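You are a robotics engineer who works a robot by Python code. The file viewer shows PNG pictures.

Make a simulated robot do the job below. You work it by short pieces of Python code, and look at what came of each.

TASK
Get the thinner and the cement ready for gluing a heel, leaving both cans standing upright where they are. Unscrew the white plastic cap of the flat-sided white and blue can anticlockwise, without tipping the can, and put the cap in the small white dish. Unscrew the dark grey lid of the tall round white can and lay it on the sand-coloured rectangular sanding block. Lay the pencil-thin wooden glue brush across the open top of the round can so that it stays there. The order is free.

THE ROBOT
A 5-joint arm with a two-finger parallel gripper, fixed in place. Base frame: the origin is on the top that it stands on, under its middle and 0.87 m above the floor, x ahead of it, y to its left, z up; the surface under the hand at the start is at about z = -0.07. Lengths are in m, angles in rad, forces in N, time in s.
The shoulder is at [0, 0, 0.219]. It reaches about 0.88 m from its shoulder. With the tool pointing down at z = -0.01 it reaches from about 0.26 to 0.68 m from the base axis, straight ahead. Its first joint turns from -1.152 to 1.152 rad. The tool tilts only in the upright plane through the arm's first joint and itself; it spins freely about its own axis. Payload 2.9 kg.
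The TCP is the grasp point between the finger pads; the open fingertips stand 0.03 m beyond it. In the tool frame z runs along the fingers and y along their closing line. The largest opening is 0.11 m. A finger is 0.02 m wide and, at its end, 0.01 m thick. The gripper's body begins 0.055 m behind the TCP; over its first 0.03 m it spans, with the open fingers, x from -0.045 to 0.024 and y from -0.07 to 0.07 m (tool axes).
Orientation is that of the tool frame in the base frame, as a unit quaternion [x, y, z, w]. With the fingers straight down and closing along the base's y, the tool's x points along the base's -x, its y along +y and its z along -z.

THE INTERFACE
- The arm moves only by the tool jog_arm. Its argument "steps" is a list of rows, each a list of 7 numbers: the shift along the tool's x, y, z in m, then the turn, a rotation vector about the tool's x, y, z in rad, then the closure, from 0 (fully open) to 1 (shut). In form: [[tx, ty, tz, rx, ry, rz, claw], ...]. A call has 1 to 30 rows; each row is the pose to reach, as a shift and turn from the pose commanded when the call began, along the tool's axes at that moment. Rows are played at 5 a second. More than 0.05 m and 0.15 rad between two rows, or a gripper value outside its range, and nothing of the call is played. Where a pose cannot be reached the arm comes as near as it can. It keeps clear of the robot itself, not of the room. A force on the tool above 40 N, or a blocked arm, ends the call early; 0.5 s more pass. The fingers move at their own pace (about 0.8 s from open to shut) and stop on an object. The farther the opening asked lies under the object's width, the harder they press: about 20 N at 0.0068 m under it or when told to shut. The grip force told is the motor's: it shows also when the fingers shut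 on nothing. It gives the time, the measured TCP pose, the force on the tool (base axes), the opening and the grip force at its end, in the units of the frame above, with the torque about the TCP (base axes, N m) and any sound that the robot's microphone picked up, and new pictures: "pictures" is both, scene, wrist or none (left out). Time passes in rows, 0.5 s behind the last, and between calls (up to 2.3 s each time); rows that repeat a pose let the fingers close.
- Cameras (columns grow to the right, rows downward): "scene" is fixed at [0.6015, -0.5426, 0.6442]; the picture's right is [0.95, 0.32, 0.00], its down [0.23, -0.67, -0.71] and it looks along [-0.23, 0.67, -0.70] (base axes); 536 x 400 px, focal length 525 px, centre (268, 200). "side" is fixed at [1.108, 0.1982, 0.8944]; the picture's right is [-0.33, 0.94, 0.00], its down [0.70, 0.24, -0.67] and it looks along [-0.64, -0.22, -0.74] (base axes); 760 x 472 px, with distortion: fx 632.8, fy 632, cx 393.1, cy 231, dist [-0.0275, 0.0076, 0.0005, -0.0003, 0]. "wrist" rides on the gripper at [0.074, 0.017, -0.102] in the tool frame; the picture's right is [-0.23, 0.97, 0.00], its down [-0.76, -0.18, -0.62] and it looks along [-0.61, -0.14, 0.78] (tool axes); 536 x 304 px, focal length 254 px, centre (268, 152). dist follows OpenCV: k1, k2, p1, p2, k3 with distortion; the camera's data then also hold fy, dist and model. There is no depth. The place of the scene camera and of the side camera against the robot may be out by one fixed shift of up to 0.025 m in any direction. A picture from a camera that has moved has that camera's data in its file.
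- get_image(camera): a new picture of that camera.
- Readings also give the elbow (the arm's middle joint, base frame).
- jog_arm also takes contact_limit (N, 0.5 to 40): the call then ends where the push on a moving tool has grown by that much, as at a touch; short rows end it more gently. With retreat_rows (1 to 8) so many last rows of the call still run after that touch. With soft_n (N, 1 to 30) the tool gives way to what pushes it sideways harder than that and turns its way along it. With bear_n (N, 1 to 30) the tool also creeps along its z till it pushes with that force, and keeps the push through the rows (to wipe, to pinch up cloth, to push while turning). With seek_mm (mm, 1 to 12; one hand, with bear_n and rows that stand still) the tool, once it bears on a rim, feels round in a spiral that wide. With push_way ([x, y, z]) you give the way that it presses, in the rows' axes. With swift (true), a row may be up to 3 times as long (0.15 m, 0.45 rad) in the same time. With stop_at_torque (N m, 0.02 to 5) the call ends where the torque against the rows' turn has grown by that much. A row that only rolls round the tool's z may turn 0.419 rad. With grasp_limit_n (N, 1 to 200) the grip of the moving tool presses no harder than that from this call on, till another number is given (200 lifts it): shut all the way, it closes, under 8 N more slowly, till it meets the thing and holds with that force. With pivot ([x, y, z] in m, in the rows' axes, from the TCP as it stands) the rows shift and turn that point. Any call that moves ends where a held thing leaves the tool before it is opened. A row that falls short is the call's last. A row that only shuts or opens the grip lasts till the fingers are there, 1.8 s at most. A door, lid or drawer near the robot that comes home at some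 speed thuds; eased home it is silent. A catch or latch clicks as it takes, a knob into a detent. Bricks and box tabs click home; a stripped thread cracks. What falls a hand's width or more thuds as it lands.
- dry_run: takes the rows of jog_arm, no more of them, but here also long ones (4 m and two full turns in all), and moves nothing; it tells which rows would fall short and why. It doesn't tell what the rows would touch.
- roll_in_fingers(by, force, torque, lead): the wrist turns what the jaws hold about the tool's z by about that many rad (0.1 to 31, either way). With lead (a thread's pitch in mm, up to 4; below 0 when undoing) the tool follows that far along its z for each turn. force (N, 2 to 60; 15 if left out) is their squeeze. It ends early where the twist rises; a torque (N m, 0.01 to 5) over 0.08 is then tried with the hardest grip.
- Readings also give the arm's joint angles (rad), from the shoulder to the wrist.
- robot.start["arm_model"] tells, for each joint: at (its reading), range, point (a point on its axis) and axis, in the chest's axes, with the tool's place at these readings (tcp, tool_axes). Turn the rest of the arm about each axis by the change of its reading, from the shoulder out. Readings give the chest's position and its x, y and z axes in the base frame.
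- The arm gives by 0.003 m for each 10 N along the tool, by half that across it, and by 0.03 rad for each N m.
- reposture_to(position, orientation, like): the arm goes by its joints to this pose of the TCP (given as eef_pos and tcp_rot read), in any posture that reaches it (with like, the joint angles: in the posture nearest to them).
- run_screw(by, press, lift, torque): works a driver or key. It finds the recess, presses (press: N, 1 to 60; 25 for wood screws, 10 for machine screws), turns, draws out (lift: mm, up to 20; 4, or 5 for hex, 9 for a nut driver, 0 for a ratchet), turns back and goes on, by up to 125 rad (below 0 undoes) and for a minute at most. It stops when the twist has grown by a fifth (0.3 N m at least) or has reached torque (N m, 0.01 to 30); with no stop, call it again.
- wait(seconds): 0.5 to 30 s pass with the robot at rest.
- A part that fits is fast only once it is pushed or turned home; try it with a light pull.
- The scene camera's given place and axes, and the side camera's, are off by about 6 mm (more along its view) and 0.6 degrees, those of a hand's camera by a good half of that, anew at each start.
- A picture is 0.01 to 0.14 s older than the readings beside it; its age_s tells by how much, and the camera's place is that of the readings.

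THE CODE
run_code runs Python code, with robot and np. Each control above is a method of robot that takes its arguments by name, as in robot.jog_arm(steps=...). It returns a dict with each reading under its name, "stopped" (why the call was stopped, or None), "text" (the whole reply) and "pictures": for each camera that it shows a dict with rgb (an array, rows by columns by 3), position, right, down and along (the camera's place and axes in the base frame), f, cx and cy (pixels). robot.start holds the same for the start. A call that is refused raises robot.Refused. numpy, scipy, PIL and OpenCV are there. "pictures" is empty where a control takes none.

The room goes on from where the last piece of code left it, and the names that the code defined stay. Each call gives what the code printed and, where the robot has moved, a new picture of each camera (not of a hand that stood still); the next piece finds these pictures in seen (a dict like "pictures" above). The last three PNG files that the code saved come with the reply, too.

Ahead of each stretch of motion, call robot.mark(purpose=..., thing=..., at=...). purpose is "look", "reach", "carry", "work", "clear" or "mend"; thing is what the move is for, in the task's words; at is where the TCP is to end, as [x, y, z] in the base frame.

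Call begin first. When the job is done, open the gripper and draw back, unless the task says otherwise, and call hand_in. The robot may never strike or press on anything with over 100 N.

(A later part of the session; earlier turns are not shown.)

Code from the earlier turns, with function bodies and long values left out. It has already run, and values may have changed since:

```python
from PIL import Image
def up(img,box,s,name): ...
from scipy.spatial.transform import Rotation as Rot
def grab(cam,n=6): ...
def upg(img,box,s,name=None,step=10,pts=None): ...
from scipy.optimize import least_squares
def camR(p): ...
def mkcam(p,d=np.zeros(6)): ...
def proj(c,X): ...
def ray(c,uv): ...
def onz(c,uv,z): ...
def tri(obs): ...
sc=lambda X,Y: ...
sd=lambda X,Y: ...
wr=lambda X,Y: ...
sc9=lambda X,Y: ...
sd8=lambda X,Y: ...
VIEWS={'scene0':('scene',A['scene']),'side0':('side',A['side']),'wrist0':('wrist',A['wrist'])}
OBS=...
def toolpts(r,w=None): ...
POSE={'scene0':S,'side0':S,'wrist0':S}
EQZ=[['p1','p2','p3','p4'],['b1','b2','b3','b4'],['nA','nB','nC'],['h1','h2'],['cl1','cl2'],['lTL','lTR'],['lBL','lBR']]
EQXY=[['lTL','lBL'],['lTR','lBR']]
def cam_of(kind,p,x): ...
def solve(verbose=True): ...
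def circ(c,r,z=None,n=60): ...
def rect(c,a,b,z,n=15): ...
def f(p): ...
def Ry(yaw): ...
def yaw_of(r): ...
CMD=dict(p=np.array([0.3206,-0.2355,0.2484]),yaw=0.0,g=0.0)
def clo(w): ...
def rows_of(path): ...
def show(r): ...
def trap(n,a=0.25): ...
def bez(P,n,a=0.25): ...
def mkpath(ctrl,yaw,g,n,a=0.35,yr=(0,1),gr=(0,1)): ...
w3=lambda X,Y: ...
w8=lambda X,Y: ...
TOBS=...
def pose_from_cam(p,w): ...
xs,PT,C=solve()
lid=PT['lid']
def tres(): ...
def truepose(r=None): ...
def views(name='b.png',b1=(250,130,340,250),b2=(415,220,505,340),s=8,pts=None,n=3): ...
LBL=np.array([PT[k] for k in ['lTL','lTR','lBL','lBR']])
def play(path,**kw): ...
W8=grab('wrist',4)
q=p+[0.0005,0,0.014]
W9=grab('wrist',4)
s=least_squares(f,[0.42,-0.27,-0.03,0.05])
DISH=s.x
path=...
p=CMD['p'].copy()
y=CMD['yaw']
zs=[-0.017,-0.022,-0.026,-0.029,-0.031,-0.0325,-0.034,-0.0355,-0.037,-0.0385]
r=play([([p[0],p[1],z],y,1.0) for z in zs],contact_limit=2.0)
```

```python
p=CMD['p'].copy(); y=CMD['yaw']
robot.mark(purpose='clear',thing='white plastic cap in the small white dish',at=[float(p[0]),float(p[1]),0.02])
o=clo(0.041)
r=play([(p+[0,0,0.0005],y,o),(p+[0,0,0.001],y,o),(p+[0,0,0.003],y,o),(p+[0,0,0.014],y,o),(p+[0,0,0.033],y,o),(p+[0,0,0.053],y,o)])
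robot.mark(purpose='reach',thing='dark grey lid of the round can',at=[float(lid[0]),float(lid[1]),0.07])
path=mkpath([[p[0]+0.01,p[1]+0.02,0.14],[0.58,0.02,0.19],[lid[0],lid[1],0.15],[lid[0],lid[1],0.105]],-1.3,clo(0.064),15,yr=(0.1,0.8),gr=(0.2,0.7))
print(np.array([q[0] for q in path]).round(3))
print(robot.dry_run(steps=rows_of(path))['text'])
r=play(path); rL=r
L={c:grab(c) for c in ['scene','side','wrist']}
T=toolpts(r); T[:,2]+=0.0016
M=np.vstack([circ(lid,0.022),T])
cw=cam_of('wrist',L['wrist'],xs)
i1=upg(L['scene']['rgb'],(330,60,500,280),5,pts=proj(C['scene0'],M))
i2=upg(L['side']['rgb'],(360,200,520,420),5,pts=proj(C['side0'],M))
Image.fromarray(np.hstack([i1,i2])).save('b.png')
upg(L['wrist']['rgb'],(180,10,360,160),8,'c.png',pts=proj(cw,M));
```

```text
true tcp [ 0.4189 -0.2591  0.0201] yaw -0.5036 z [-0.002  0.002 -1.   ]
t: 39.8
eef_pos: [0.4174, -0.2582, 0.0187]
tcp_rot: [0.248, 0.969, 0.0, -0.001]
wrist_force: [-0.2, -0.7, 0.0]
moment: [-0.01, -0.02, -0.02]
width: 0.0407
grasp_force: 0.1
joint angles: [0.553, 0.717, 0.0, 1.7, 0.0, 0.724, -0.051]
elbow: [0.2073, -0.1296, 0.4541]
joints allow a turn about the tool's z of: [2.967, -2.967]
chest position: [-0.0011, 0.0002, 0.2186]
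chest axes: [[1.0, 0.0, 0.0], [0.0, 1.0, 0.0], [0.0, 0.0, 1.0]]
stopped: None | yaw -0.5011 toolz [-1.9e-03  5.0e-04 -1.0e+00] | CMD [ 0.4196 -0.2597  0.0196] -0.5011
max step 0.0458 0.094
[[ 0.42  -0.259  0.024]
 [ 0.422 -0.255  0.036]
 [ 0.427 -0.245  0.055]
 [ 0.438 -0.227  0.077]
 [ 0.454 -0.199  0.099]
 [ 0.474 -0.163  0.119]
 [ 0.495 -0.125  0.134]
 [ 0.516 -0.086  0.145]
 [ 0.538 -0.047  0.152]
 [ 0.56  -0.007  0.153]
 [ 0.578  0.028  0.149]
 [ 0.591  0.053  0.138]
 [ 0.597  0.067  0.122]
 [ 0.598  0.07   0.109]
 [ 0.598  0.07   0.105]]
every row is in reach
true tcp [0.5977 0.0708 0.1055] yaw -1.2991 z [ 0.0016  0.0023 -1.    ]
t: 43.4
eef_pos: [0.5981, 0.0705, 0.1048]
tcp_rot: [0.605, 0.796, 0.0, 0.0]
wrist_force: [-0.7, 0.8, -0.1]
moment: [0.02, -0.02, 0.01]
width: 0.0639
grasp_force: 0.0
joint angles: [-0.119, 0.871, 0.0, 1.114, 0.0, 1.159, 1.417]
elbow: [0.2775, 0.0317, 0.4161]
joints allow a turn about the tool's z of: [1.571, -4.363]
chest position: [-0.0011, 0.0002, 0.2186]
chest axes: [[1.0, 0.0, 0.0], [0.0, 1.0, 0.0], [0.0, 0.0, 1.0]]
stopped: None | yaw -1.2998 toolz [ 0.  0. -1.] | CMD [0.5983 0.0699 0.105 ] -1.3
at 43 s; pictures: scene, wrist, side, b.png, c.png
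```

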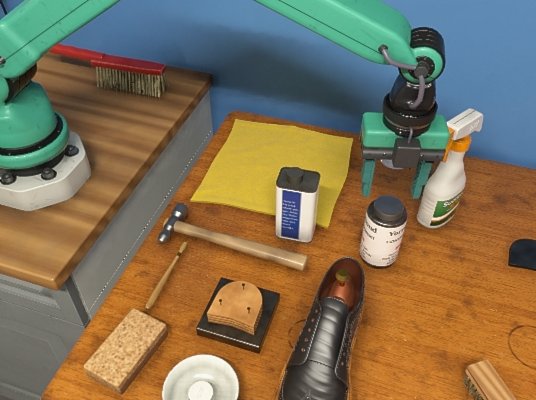

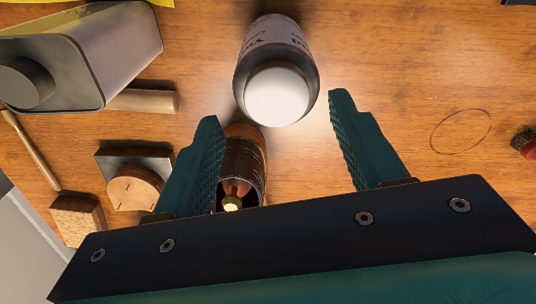

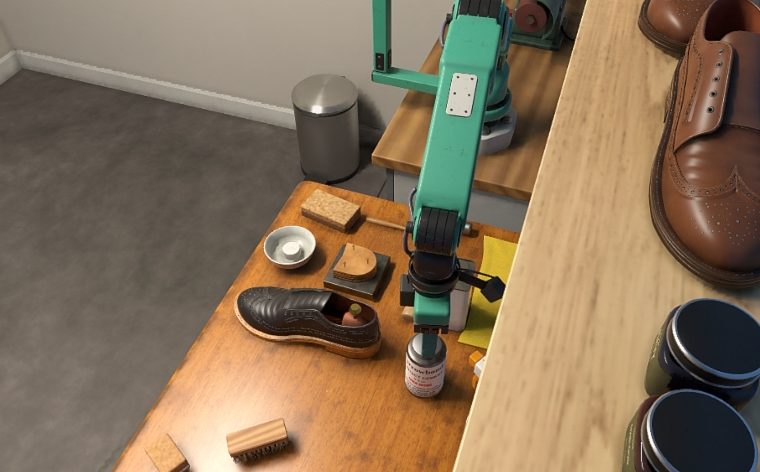

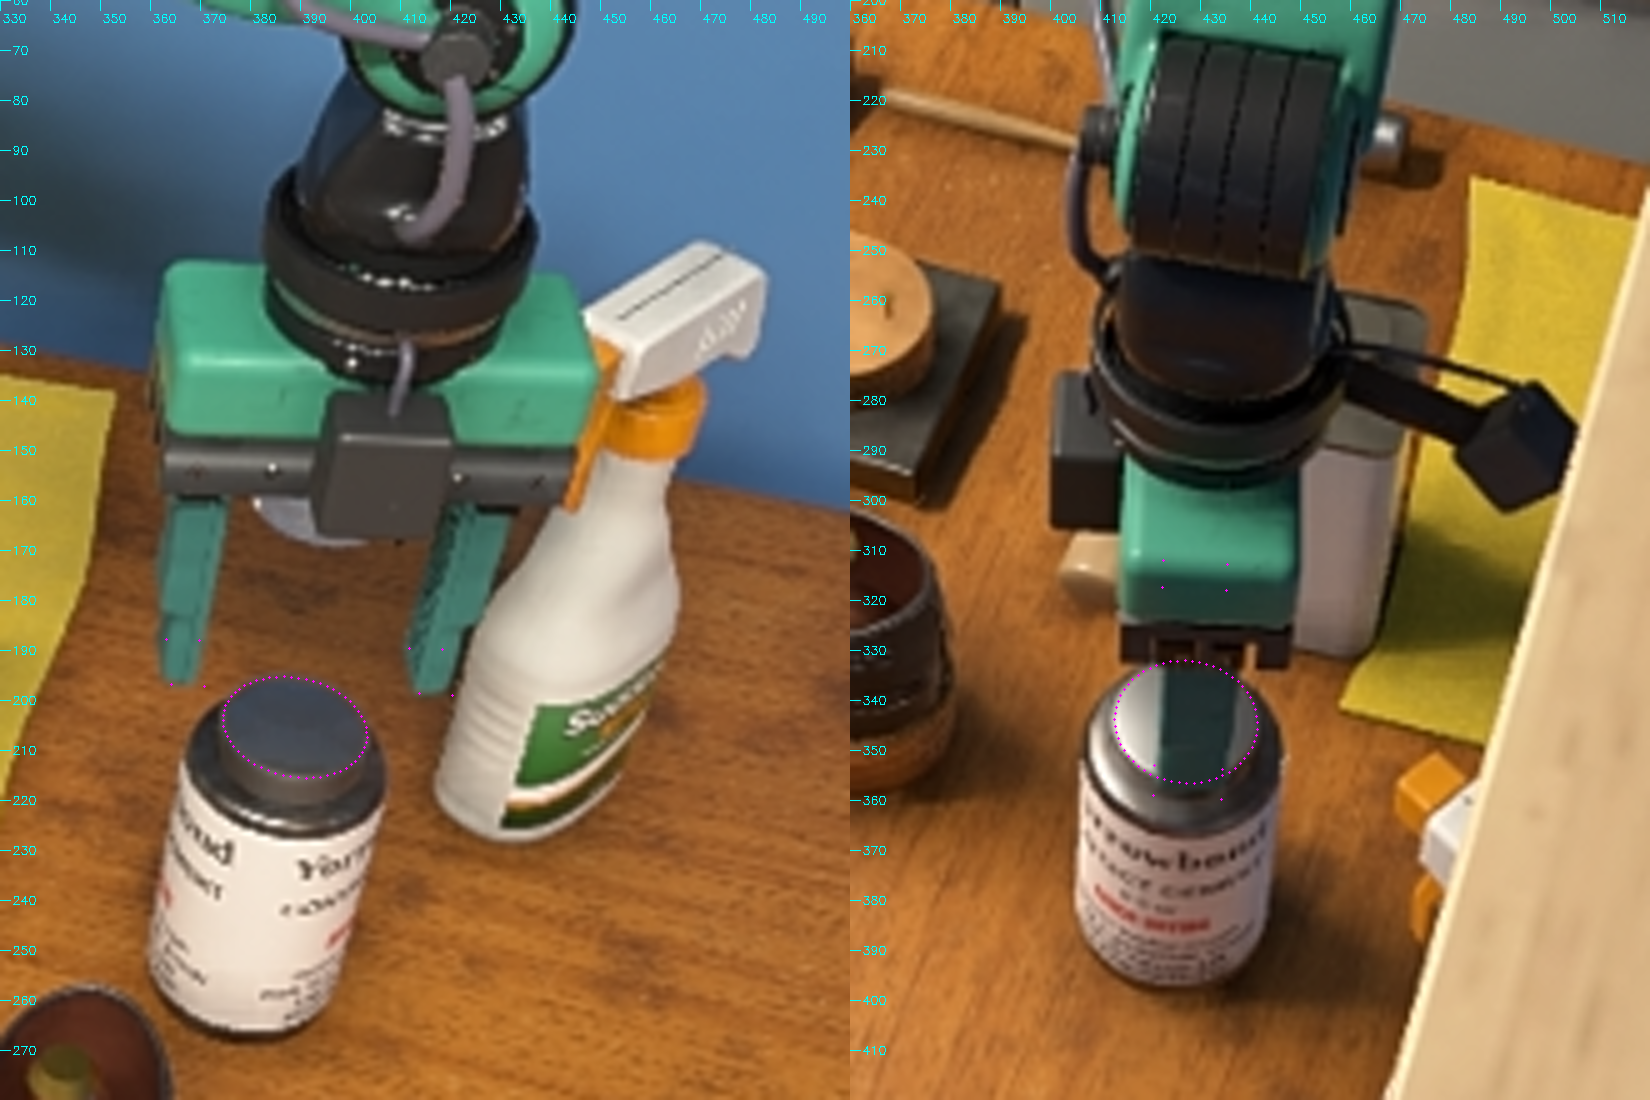

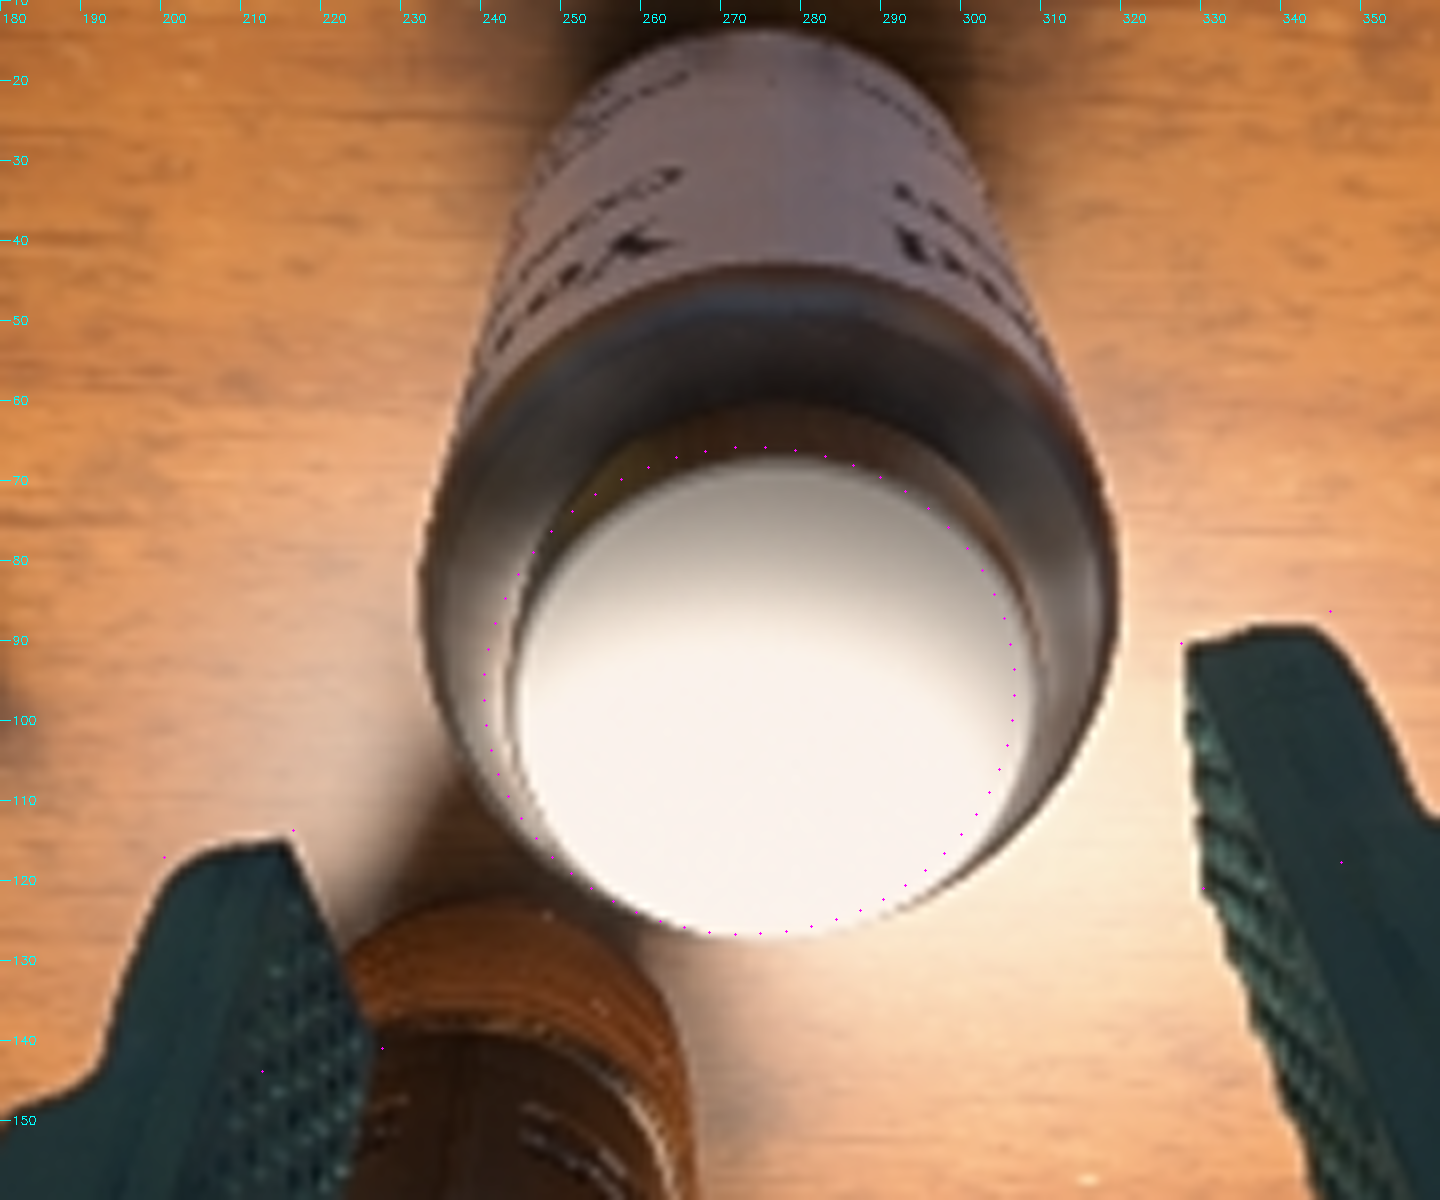

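```python
def fitcirc(c,uvs,z):
    Q=np.array([onz(c,uv,z)[:2] for uv in uvs])
    s=least_squares(lambda p:np.linalg.norm(Q-p[:2],axis=1)-p[2],[*Q.mean(0),0.02]); return s.x,np.abs(s.fun).max()
E=[(180+X/8,10+Y/8) for X,Y in [(517,710),(560,570),(660,483),(780,457),(900,487),(1000,580),(1037,700),(990,835),(880,915),(760,937),(640,912),(550,830)]]
q=pose_from_cam(L['wrist'],0); Rq=Rot.from_quat(q['tcp_rot']).as_matrix()
for z in (0.049,0.051,0.053):
    x,e=fitcirc(cw,E,z); print(z,x.round(4),round(e,4),'tool frame',(Rq.T@(np.r_[x[:2],z]-q['eef_pos'])).round(4))
uv=proj(cw,np.r_[fitcirc(cw,E,0.051)[0][:2],0.051])[0]
print(tri([(cw,uv)]+[(C[n],u) for n,u in OBS['lid']]))
x,_=fitcirc(cw,E,0.0513); lid2=np.r_[x[:2],0.0513]
M=np.vstack([circ(lid2,0.0215,0.0395),circ(lid2,0.031,0.0335),circ(lid2,0.031,-0.066)])
upg(L['wrist']['rgb'],(180,10,360,160),8,'c.png',pts=proj(cw,M));
upg(L['wrist']['rgb'],(0,90,200,260),7,'a.png',pts=proj(cw,np.array(list(PT.values()))));
```

```text
0.049 [0.6006 0.0681 0.0221] 0.0004 tool frame [-0.0035  0.002   0.0565]
0.051 [0.6005 0.0691 0.0218] 0.0004 tool frame [-0.0025  0.0021  0.0545]
0.053 [0.6004 0.0701 0.0215] 0.0004 tool frame [-0.0015  0.0023  0.0525]
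[0.59920172 0.06973444 0.05204268]
at 43 s; pictures: c.png, a.png
```

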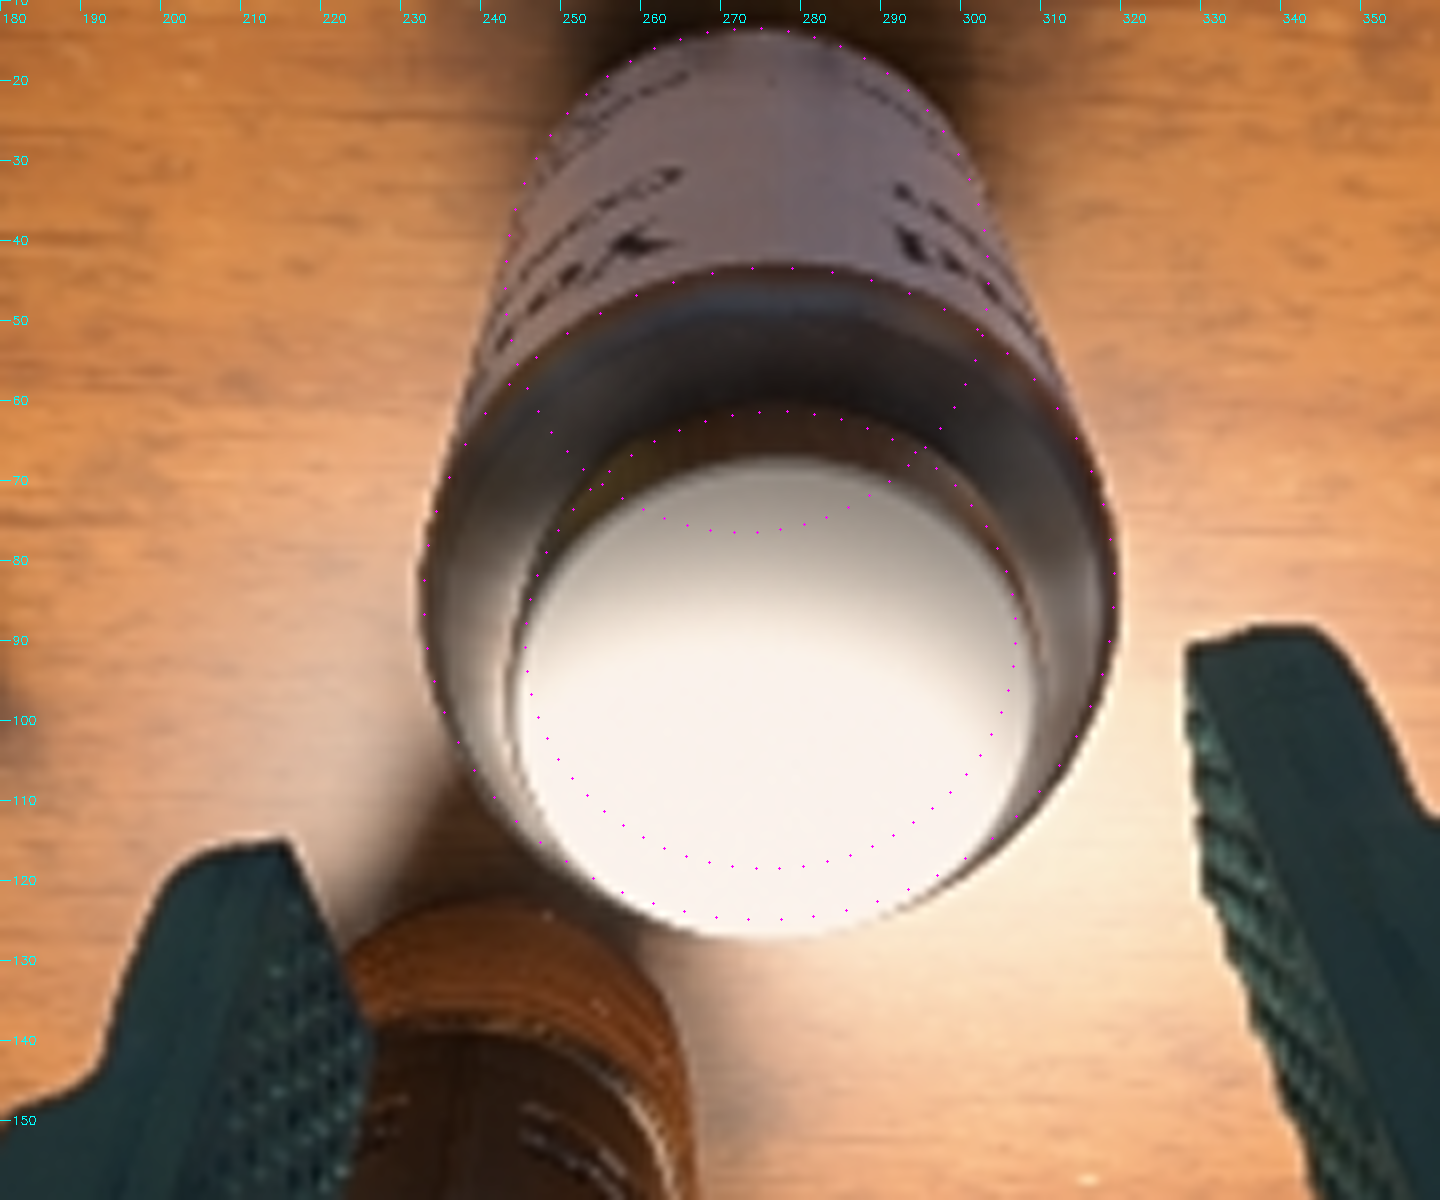

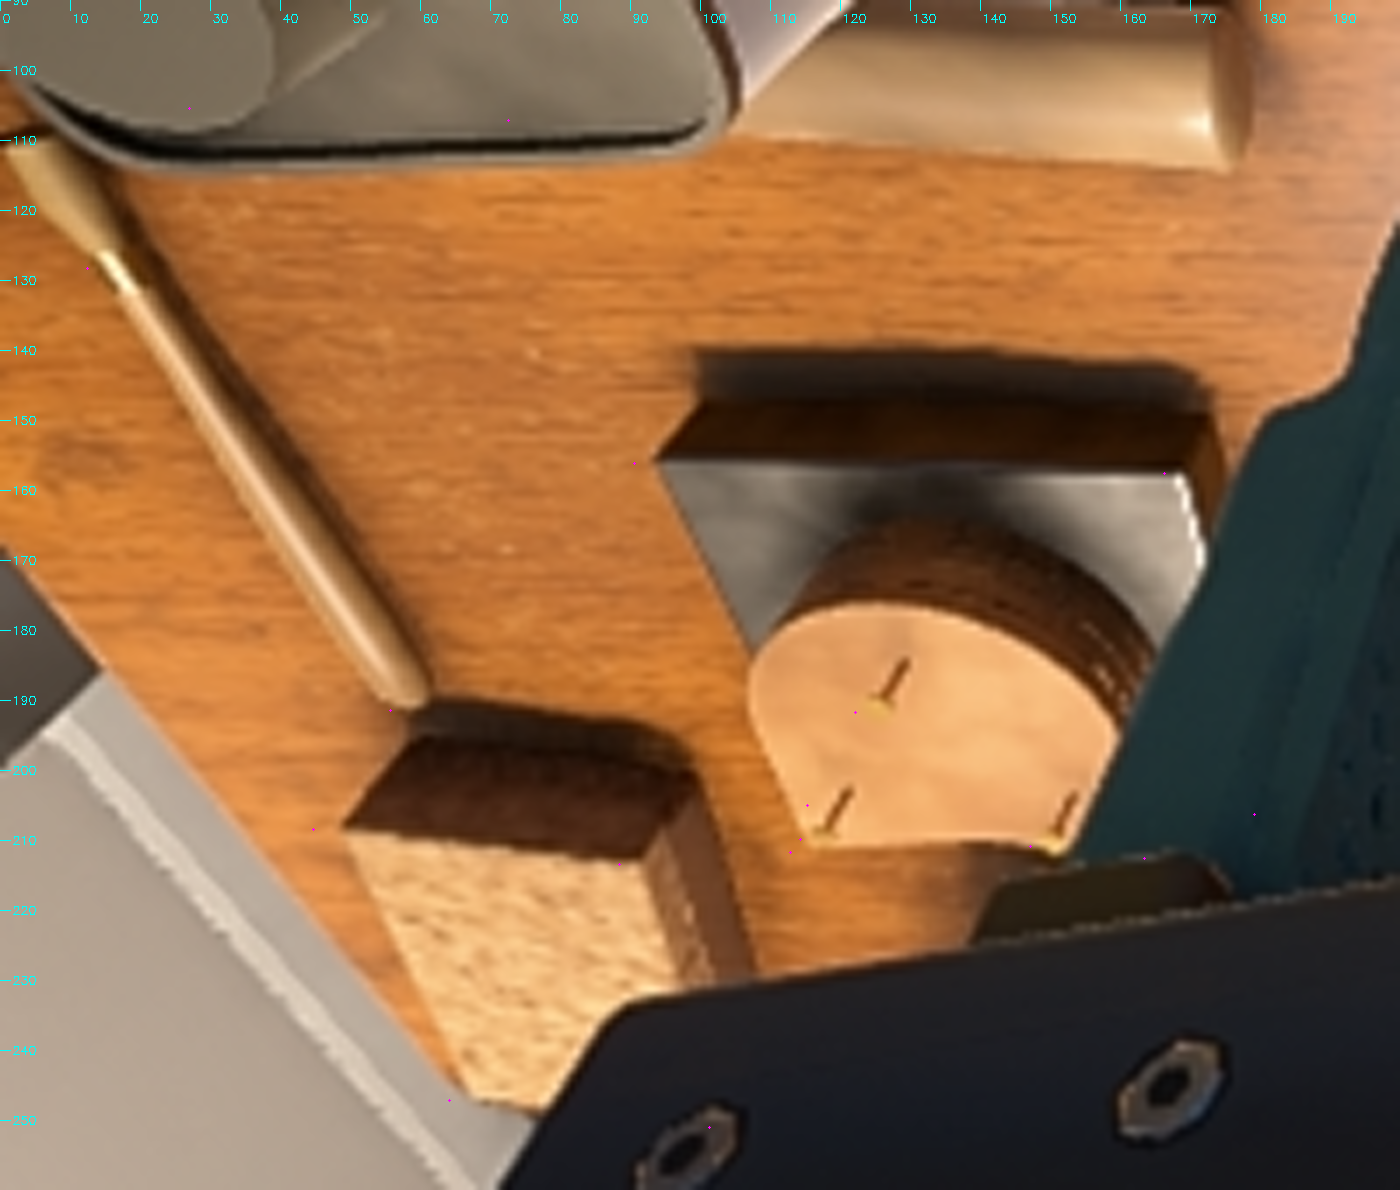

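```python
for c in L: VIEWS[c+'2']=(c,L[c]); POSE[c+'2']=pose_from_cam(L['wrist'],0.064)
w7=lambda X,Y:('wrist2',(X/7,90+Y/7))
for k,o in {'nA':w7(877,708),'nB':w7(822,836),'nC':w7(1053,843),'p1':w7(654,459),'p2':w7(1186,473),'h1':w7(812,848),'b1':w7(340,826),'b2':w7(641,860),'ferr':w7(115,271),'bend':w7(410,702)}.items(): OBS[k].append(o)
OBS['lid'].append(('wrist2',tuple(uv)))
TOBS+=[('wrist2',1,-1,0,(180+286/8,10+839/8),.7),('wrist2',-1,-1,0,(180+374/8,10+1046/8),.7),('wrist2',1,1,0,(180+1186/8,10+646/8),.7)]
def solve2(verbose=True):
    names=list(OBS); ids=sorted({n[-1] for k in names for n,_ in OBS[k] if n.startswith('wrist')})
    X0=np.array([tri([(cam_of(*VIEWS[n],xs),uv) for n,uv in OBS[k]]) for k in names]); N=23+6*len(ids)
    def cams(x):
        C={};TP={}
        for k,v in VIEWS.items():
            if k[-1] not in ids: continue
            c=cam_of(v[0],v[1],x); i=23+6*ids.index(k[-1]); dR=Rot.from_rotvec(x[i+3:i+6]).as_matrix()
            q=POSE['wrist'+k[-1]]; TP[k]=(q['eef_pos']+x[i:i+3],dR@Rot.from_quat(q['tcp_rot']).as_matrix(),q['width'])
            if v[0]=='wrist': c['t']=TP[k][0]+dR@(c['t']-q['eef_pos']); c['R']=dR@c['R']
            C[k]=c
        return C,TP
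    def res(x):
        C,TP=cams(x); X=dict(zip(names,x[N:].reshape(-1,3))); r=[]
        for k in names:
            for n,uv in OBS[k]: r+=list((proj(C[n],X[k])[0]-uv)/0.4)
        for n,sx,sy,o,uv,sg in TOBS:
            t,R,w=TP[n]; r+=list((proj(C[n],t+R@np.array([sx*(0.01+x[22]),sy*(w/2+0.008*o),0.03+x[21]]))[0]-uv)/sg)
        for g in EQZ:
            z=np.array([X[k][2] for k in g]); r+=list((z-z.mean())/0.0007)
        for a,b in EQXY: r+=list((X[a]-X[b])[:2]/0.0005)
        sg=np.array([.004,.004,.008,.007,.007,.007]*2+[.003,.003,.004,.006,.006,.006]+[.012]*3+[.002,.001]+([.0008]*3+[.0015]*3)*len(ids))
        r+=list(x[:N]/sg); return np.array(r)
    s=least_squares(res,np.r_[xs[:23],np.zeros(N-23),X0.ravel()],loss='soft_l1',f_scale=2,x_scale=0.01)
    x=s.x; X=dict(zip(names,x[N:].reshape(-1,3))); C,TP=cams(x)
    print('cost',s.cost); print(x[:18].reshape(3,6).round(4),x[18:23].round(4)); print(x[23:N].reshape(-1,6).round(4))
    for k in names: print(k,X[k].round(4),[ (proj(C[n],X[k])[0]-uv).round(1).tolist() for n,uv in OBS[k]])
    return x,X,C,TP
xs2,PT2,C2,TP=solve2()
t,R,_=TP['wrist2']; print('tcp',t,'lid-tcp',PT2['lid']-t, R.T@(PT2['lid']-t))
```

```text
cost 43.13051475685168
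[[ 0.0006 -0.0024  0.0153 -0.0025  0.0019  0.0029]
 [-0.0043  0.0003  0.0017  0.0002  0.0008 -0.0007]
 [-0.0033 -0.0022  0.0018  0.0002  0.0011 -0.0007]] [ 0.0057 -0.0001 -0.0072 -0.0011 -0.0004]
[[ 0.0007  0.0003 -0.0007  0.0006 -0.0001  0.0002]
 [ 0.0006 -0.0005  0.0001 -0.0004 -0.0006  0.0006]
 [-0.0018  0.0002  0.0007 -0.0006  0.001  -0.0011]]
nA [ 0.4192 -0.0988 -0.0151] [[-0.0, 0.1], [0.2, 0.1], [-0.0, 0.0], [-0.0, 0.0], [0.0, 0.1]]
nB [ 0.3974 -0.1357 -0.0152] [[0.1, 0.1], [0.1, -0.0], [0.0, 0.0], [0.1, 0.1], [-0.0, -0.0]]
nC [ 0.4412 -0.1357 -0.015 ] [[0.0, 0.1], [0.1, 0.3], [-0.1, 0.1], [0.1, -0.0], [-0.3, -0.0]]
p1 [ 0.3706 -0.0727 -0.0514] [[-0.0, 0.4], [0.2, 0.1], [0.2, -0.1], [-0.5, 0.2], [0.3, 0.3]]
p2 [ 0.4683 -0.0718 -0.0518] [[-0.2, -0.4], [-0.8, -0.1], [0.0, -0.4], [-0.3, -0.1]]
p3 [ 0.4683 -0.1692 -0.0513] [[-0.2, -0.1], [-0.0, 0.6], [0.1, -0.1], [0.1, 0.1]]
p4 [ 0.3707 -0.1701 -0.0515] [[-0.1, 0.4], [0.2, -0.2], [0.3, 0.2]]
h1 [ 0.3839 -0.1546 -0.0268] [[0.4, 0.0], [0.2, -0.2], [-0.2, -0.3], [0.1, -0.1], [-0.1, 0.1]]
h2 [ 0.4553 -0.1537 -0.0268] [[-0.3, 0.4], [0.1, -0.1], [0.7, -0.1], [0.2, -0.1]]
b1 [ 0.2696 -0.1725 -0.0435] [[0.0, 0.1], [-0.1, 0.2], [-0.2, -0.1]]
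b2 [ 0.3297 -0.1823 -0.044 ] [[0.1, -0.1], [0.1, -0.2], [-0.2, 0.1], [-0.1, -0.0]]
b3 [ 0.3112 -0.2892 -0.0438] [[-0.3, -0.3], [-0.3, 0.5], [-0.0, 0.1]]
b4 [ 0.2505 -0.2786 -0.0436] [[-0.0, 0.0], [0.0, 0.1]]
ferr [ 0.2809 -0.0414 -0.063 ] [[0.2, 0.2], [0.0, -0.2], [0.1, 0.2], [0.0, -0.2]]
btip [ 0.281  -0.0151 -0.0623] [[0.4, 0.4], [-0.1, -0.4], [-0.3, 0.1]]
bend [ 0.2795 -0.1557 -0.0642] [[-0.0, 0.1], [0.4, -0.1], [0.2, 0.1]]
cl1 [ 0.2417  0.0843 -0.0674] [[-0.2, -0.4], [-0.2, -0.0], [0.0, -0.3]]
cl2 [ 0.5046  0.1006 -0.0674] [[-0.3, -0.4], [-0.3, 0.4]]
cap [0.4437 0.0786 0.0697] [[0.4, 0.2], [0.1, 0.3], [0.0, 0.2]]
lid [0.5986 0.0691 0.0508] [[-0.0, -0.0], [-0.1, -0.1], [0.0, -0.1]]
lTL [0.4287 0.055  0.0465] [[0.0, -0.1], [-0.1, 0.1]]
lTR [0.4595 0.0549 0.0465] [[0.0, -0.2], [-0.2, 0.0]]
lBL [ 0.4288  0.0549 -0.0642] [[0.1, -0.1], [-0.1, -0.2]]
lBR [ 0.4596  0.0548 -0.0643] [[-0.0, 0.0], [0.1, -0.1]]
tcp [0.59588519 0.07105575 0.10619796] lid-tcp [ 0.00269553 -0.00193364 -0.05543765] [-0.00266286  0.00202547  0.05543595]
at 43 s; pictures: none, as the robot has not moved
```

```python
xs=xs2[:23]; PT=PT2; C.update(C2)
p=CMD['p'].copy(); y=CMD['yaw']; g=p+[0.002,-0.0014,-0.0358]
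robot.mark(purpose='reach',thing='dark grey lid of the round can',at=g.tolist())
path=mkpath([[g[0],g[1],0.095],g],y,clo(0.056),5)
path+=[(g,y,clo(0.047)),(g,y,1.0)]
r=play(path)
V0=views(b1=(340,140,490,280),b2=(370,270,510,410),s=6)
W11=grab('wrist',4); c=cam_of('wrist',W11,xs); q=pose_from_cam(W11,0); Rq=Rot.from_quat(q['tcp_rot']).as_matrix()
upg(W11['rgb'],(190,20,360,180),7,'c.png',pts=proj(c,q['eef_pos']+circ([0,0,0.0195],0.0218)@Rq.T));
```

```text
max step 0.0111 0.0
true tcp [0.6002 0.0681 0.0684] yaw -1.2969 z [-0.0012  0.0012 -1.    ]
t: 46.1
eef_pos: [0.5993, 0.0682, 0.0693]
tcp_rot: [0.605, 0.796, -0.001, 0.0]
wrist_force: [0.7, -0.3, 0.1]
mean force: [0.41, -0.04, 0.1]
moment: [-0.03, 0.02, 0.01]
width: 0.0441
grasp_force: 19.6
joint angles: [-0.113, 0.922, 0.0, 1.127, 0.0, 1.094, 1.414]
elbow: [0.2887, 0.0321, 0.3986]
joints allow a turn about the tool's z of: [1.571, -4.363]
chest position: [-0.0011, 0.0002, 0.2186]
chest axes: [[1.0, 0.0, 0.0], [0.0, 1.0, 0.0], [0.0, 0.0, 1.0]]
stopped: None | yaw -1.2998 toolz [-0.0012 -0.0016 -1.    ] | CMD [0.6003 0.0685 0.0692] -1.3
at 46 s; pictures: scene, wrist, side, b.png, c.png
```

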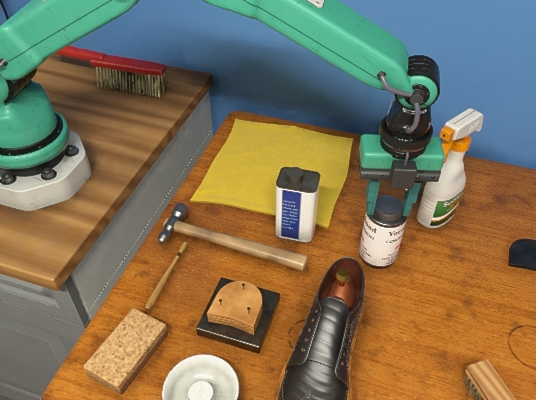

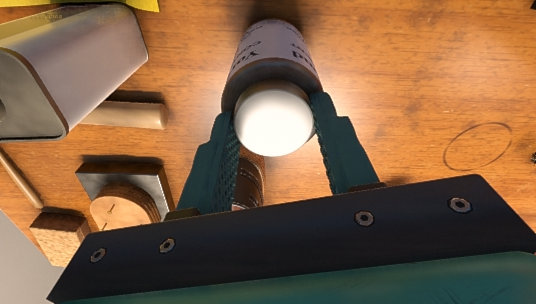

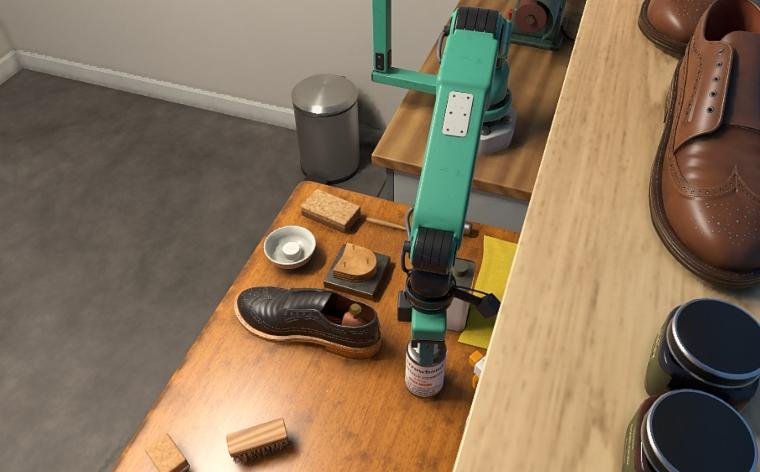

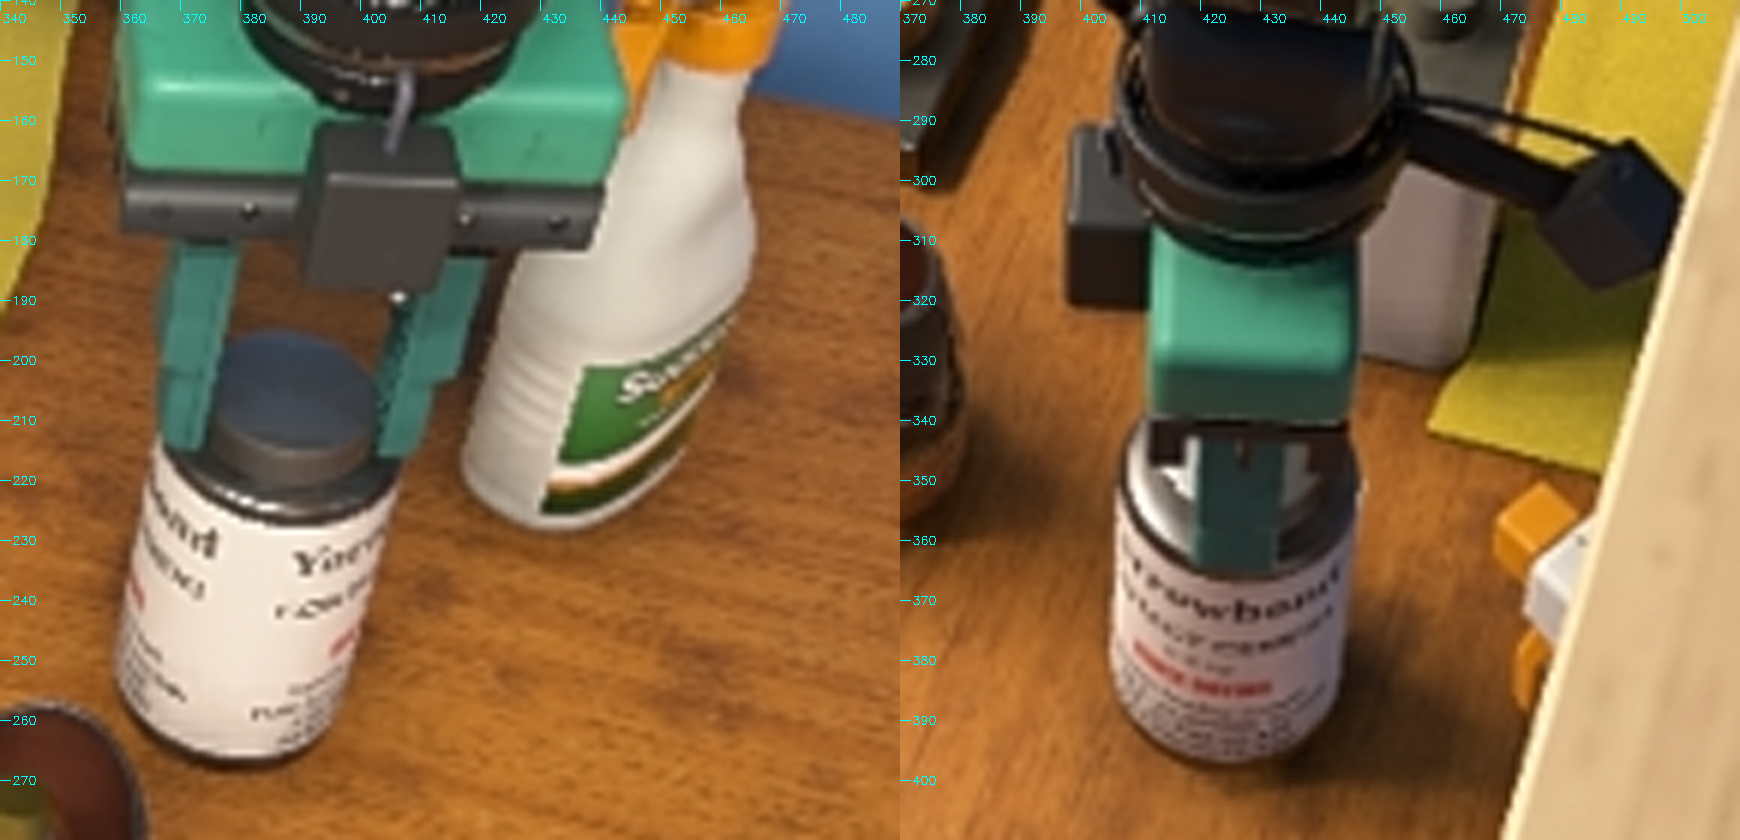

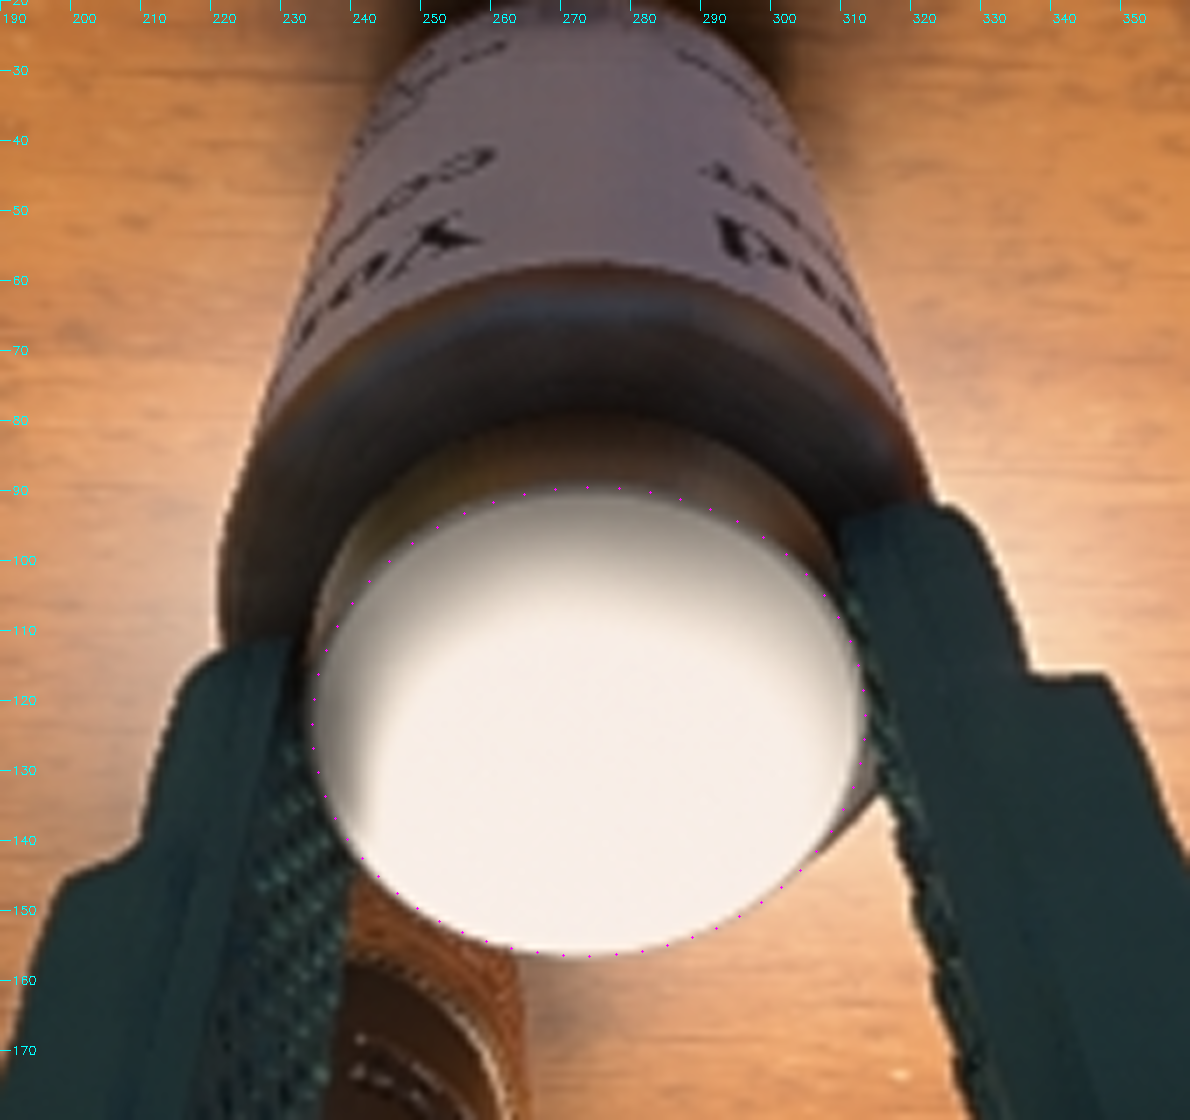

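```python
p=CMD['p'].copy(); y=CMD['yaw']; LIDGRIP=p.copy()
robot.mark(purpose='work',thing='dark grey lid of the round can',at=p.tolist())
path=[(p,y,1.0)]*6+[(p,y+a,1.0) for a in (0.04,0.11,0.19,0.27,0.33,0.36)]
r=play(path,bear_n=23)
V1=views(b1=(340,140,490,280),b2=(370,270,510,410),s=6)
W12=grab('wrist',4)
Image.fromarray(np.hstack([upg(W11['rgb'],(200,15,350,175),6),upg(W12['rgb'],(200,15,350,175),6)])).save('c.png')
```

```text
true tcp [0.6021 0.0692 0.0682] yaw -0.9477 z [ 0.0021  0.0019 -1.    ]
t: 49.0
eef_pos: [0.6007, 0.0688, 0.0686]
tcp_rot: [0.457, 0.889, 0.0, -0.001]
wrist_force: [-2.7, 1.1, 24.6]
moment: [-0.08, 0.37, -0.32]
width: 0.0441
grasp_force: 20.2
joint angles: [-0.113, 0.929, 0.0, 1.115, 0.0, 1.098, 1.063]
elbow: [0.2887, 0.0346, 0.398]
joints allow a turn about the tool's z of: [1.92, -4.014]
chest position: [-0.0012, 0.0002, 0.2186]
chest axes: [[1.0, 0.0, 0.0004], [0.0, 1.0, 0.0], [-0.0004, 0.0, 1.0]]
stopped: None | yaw -0.9497 toolz [-1.8e-03  9.0e-04 -1.0e+00] | CMD [0.6003 0.0685 0.0609] -0.94
at 49 s; pictures: scene, wrist, side, b.png, c.png
```

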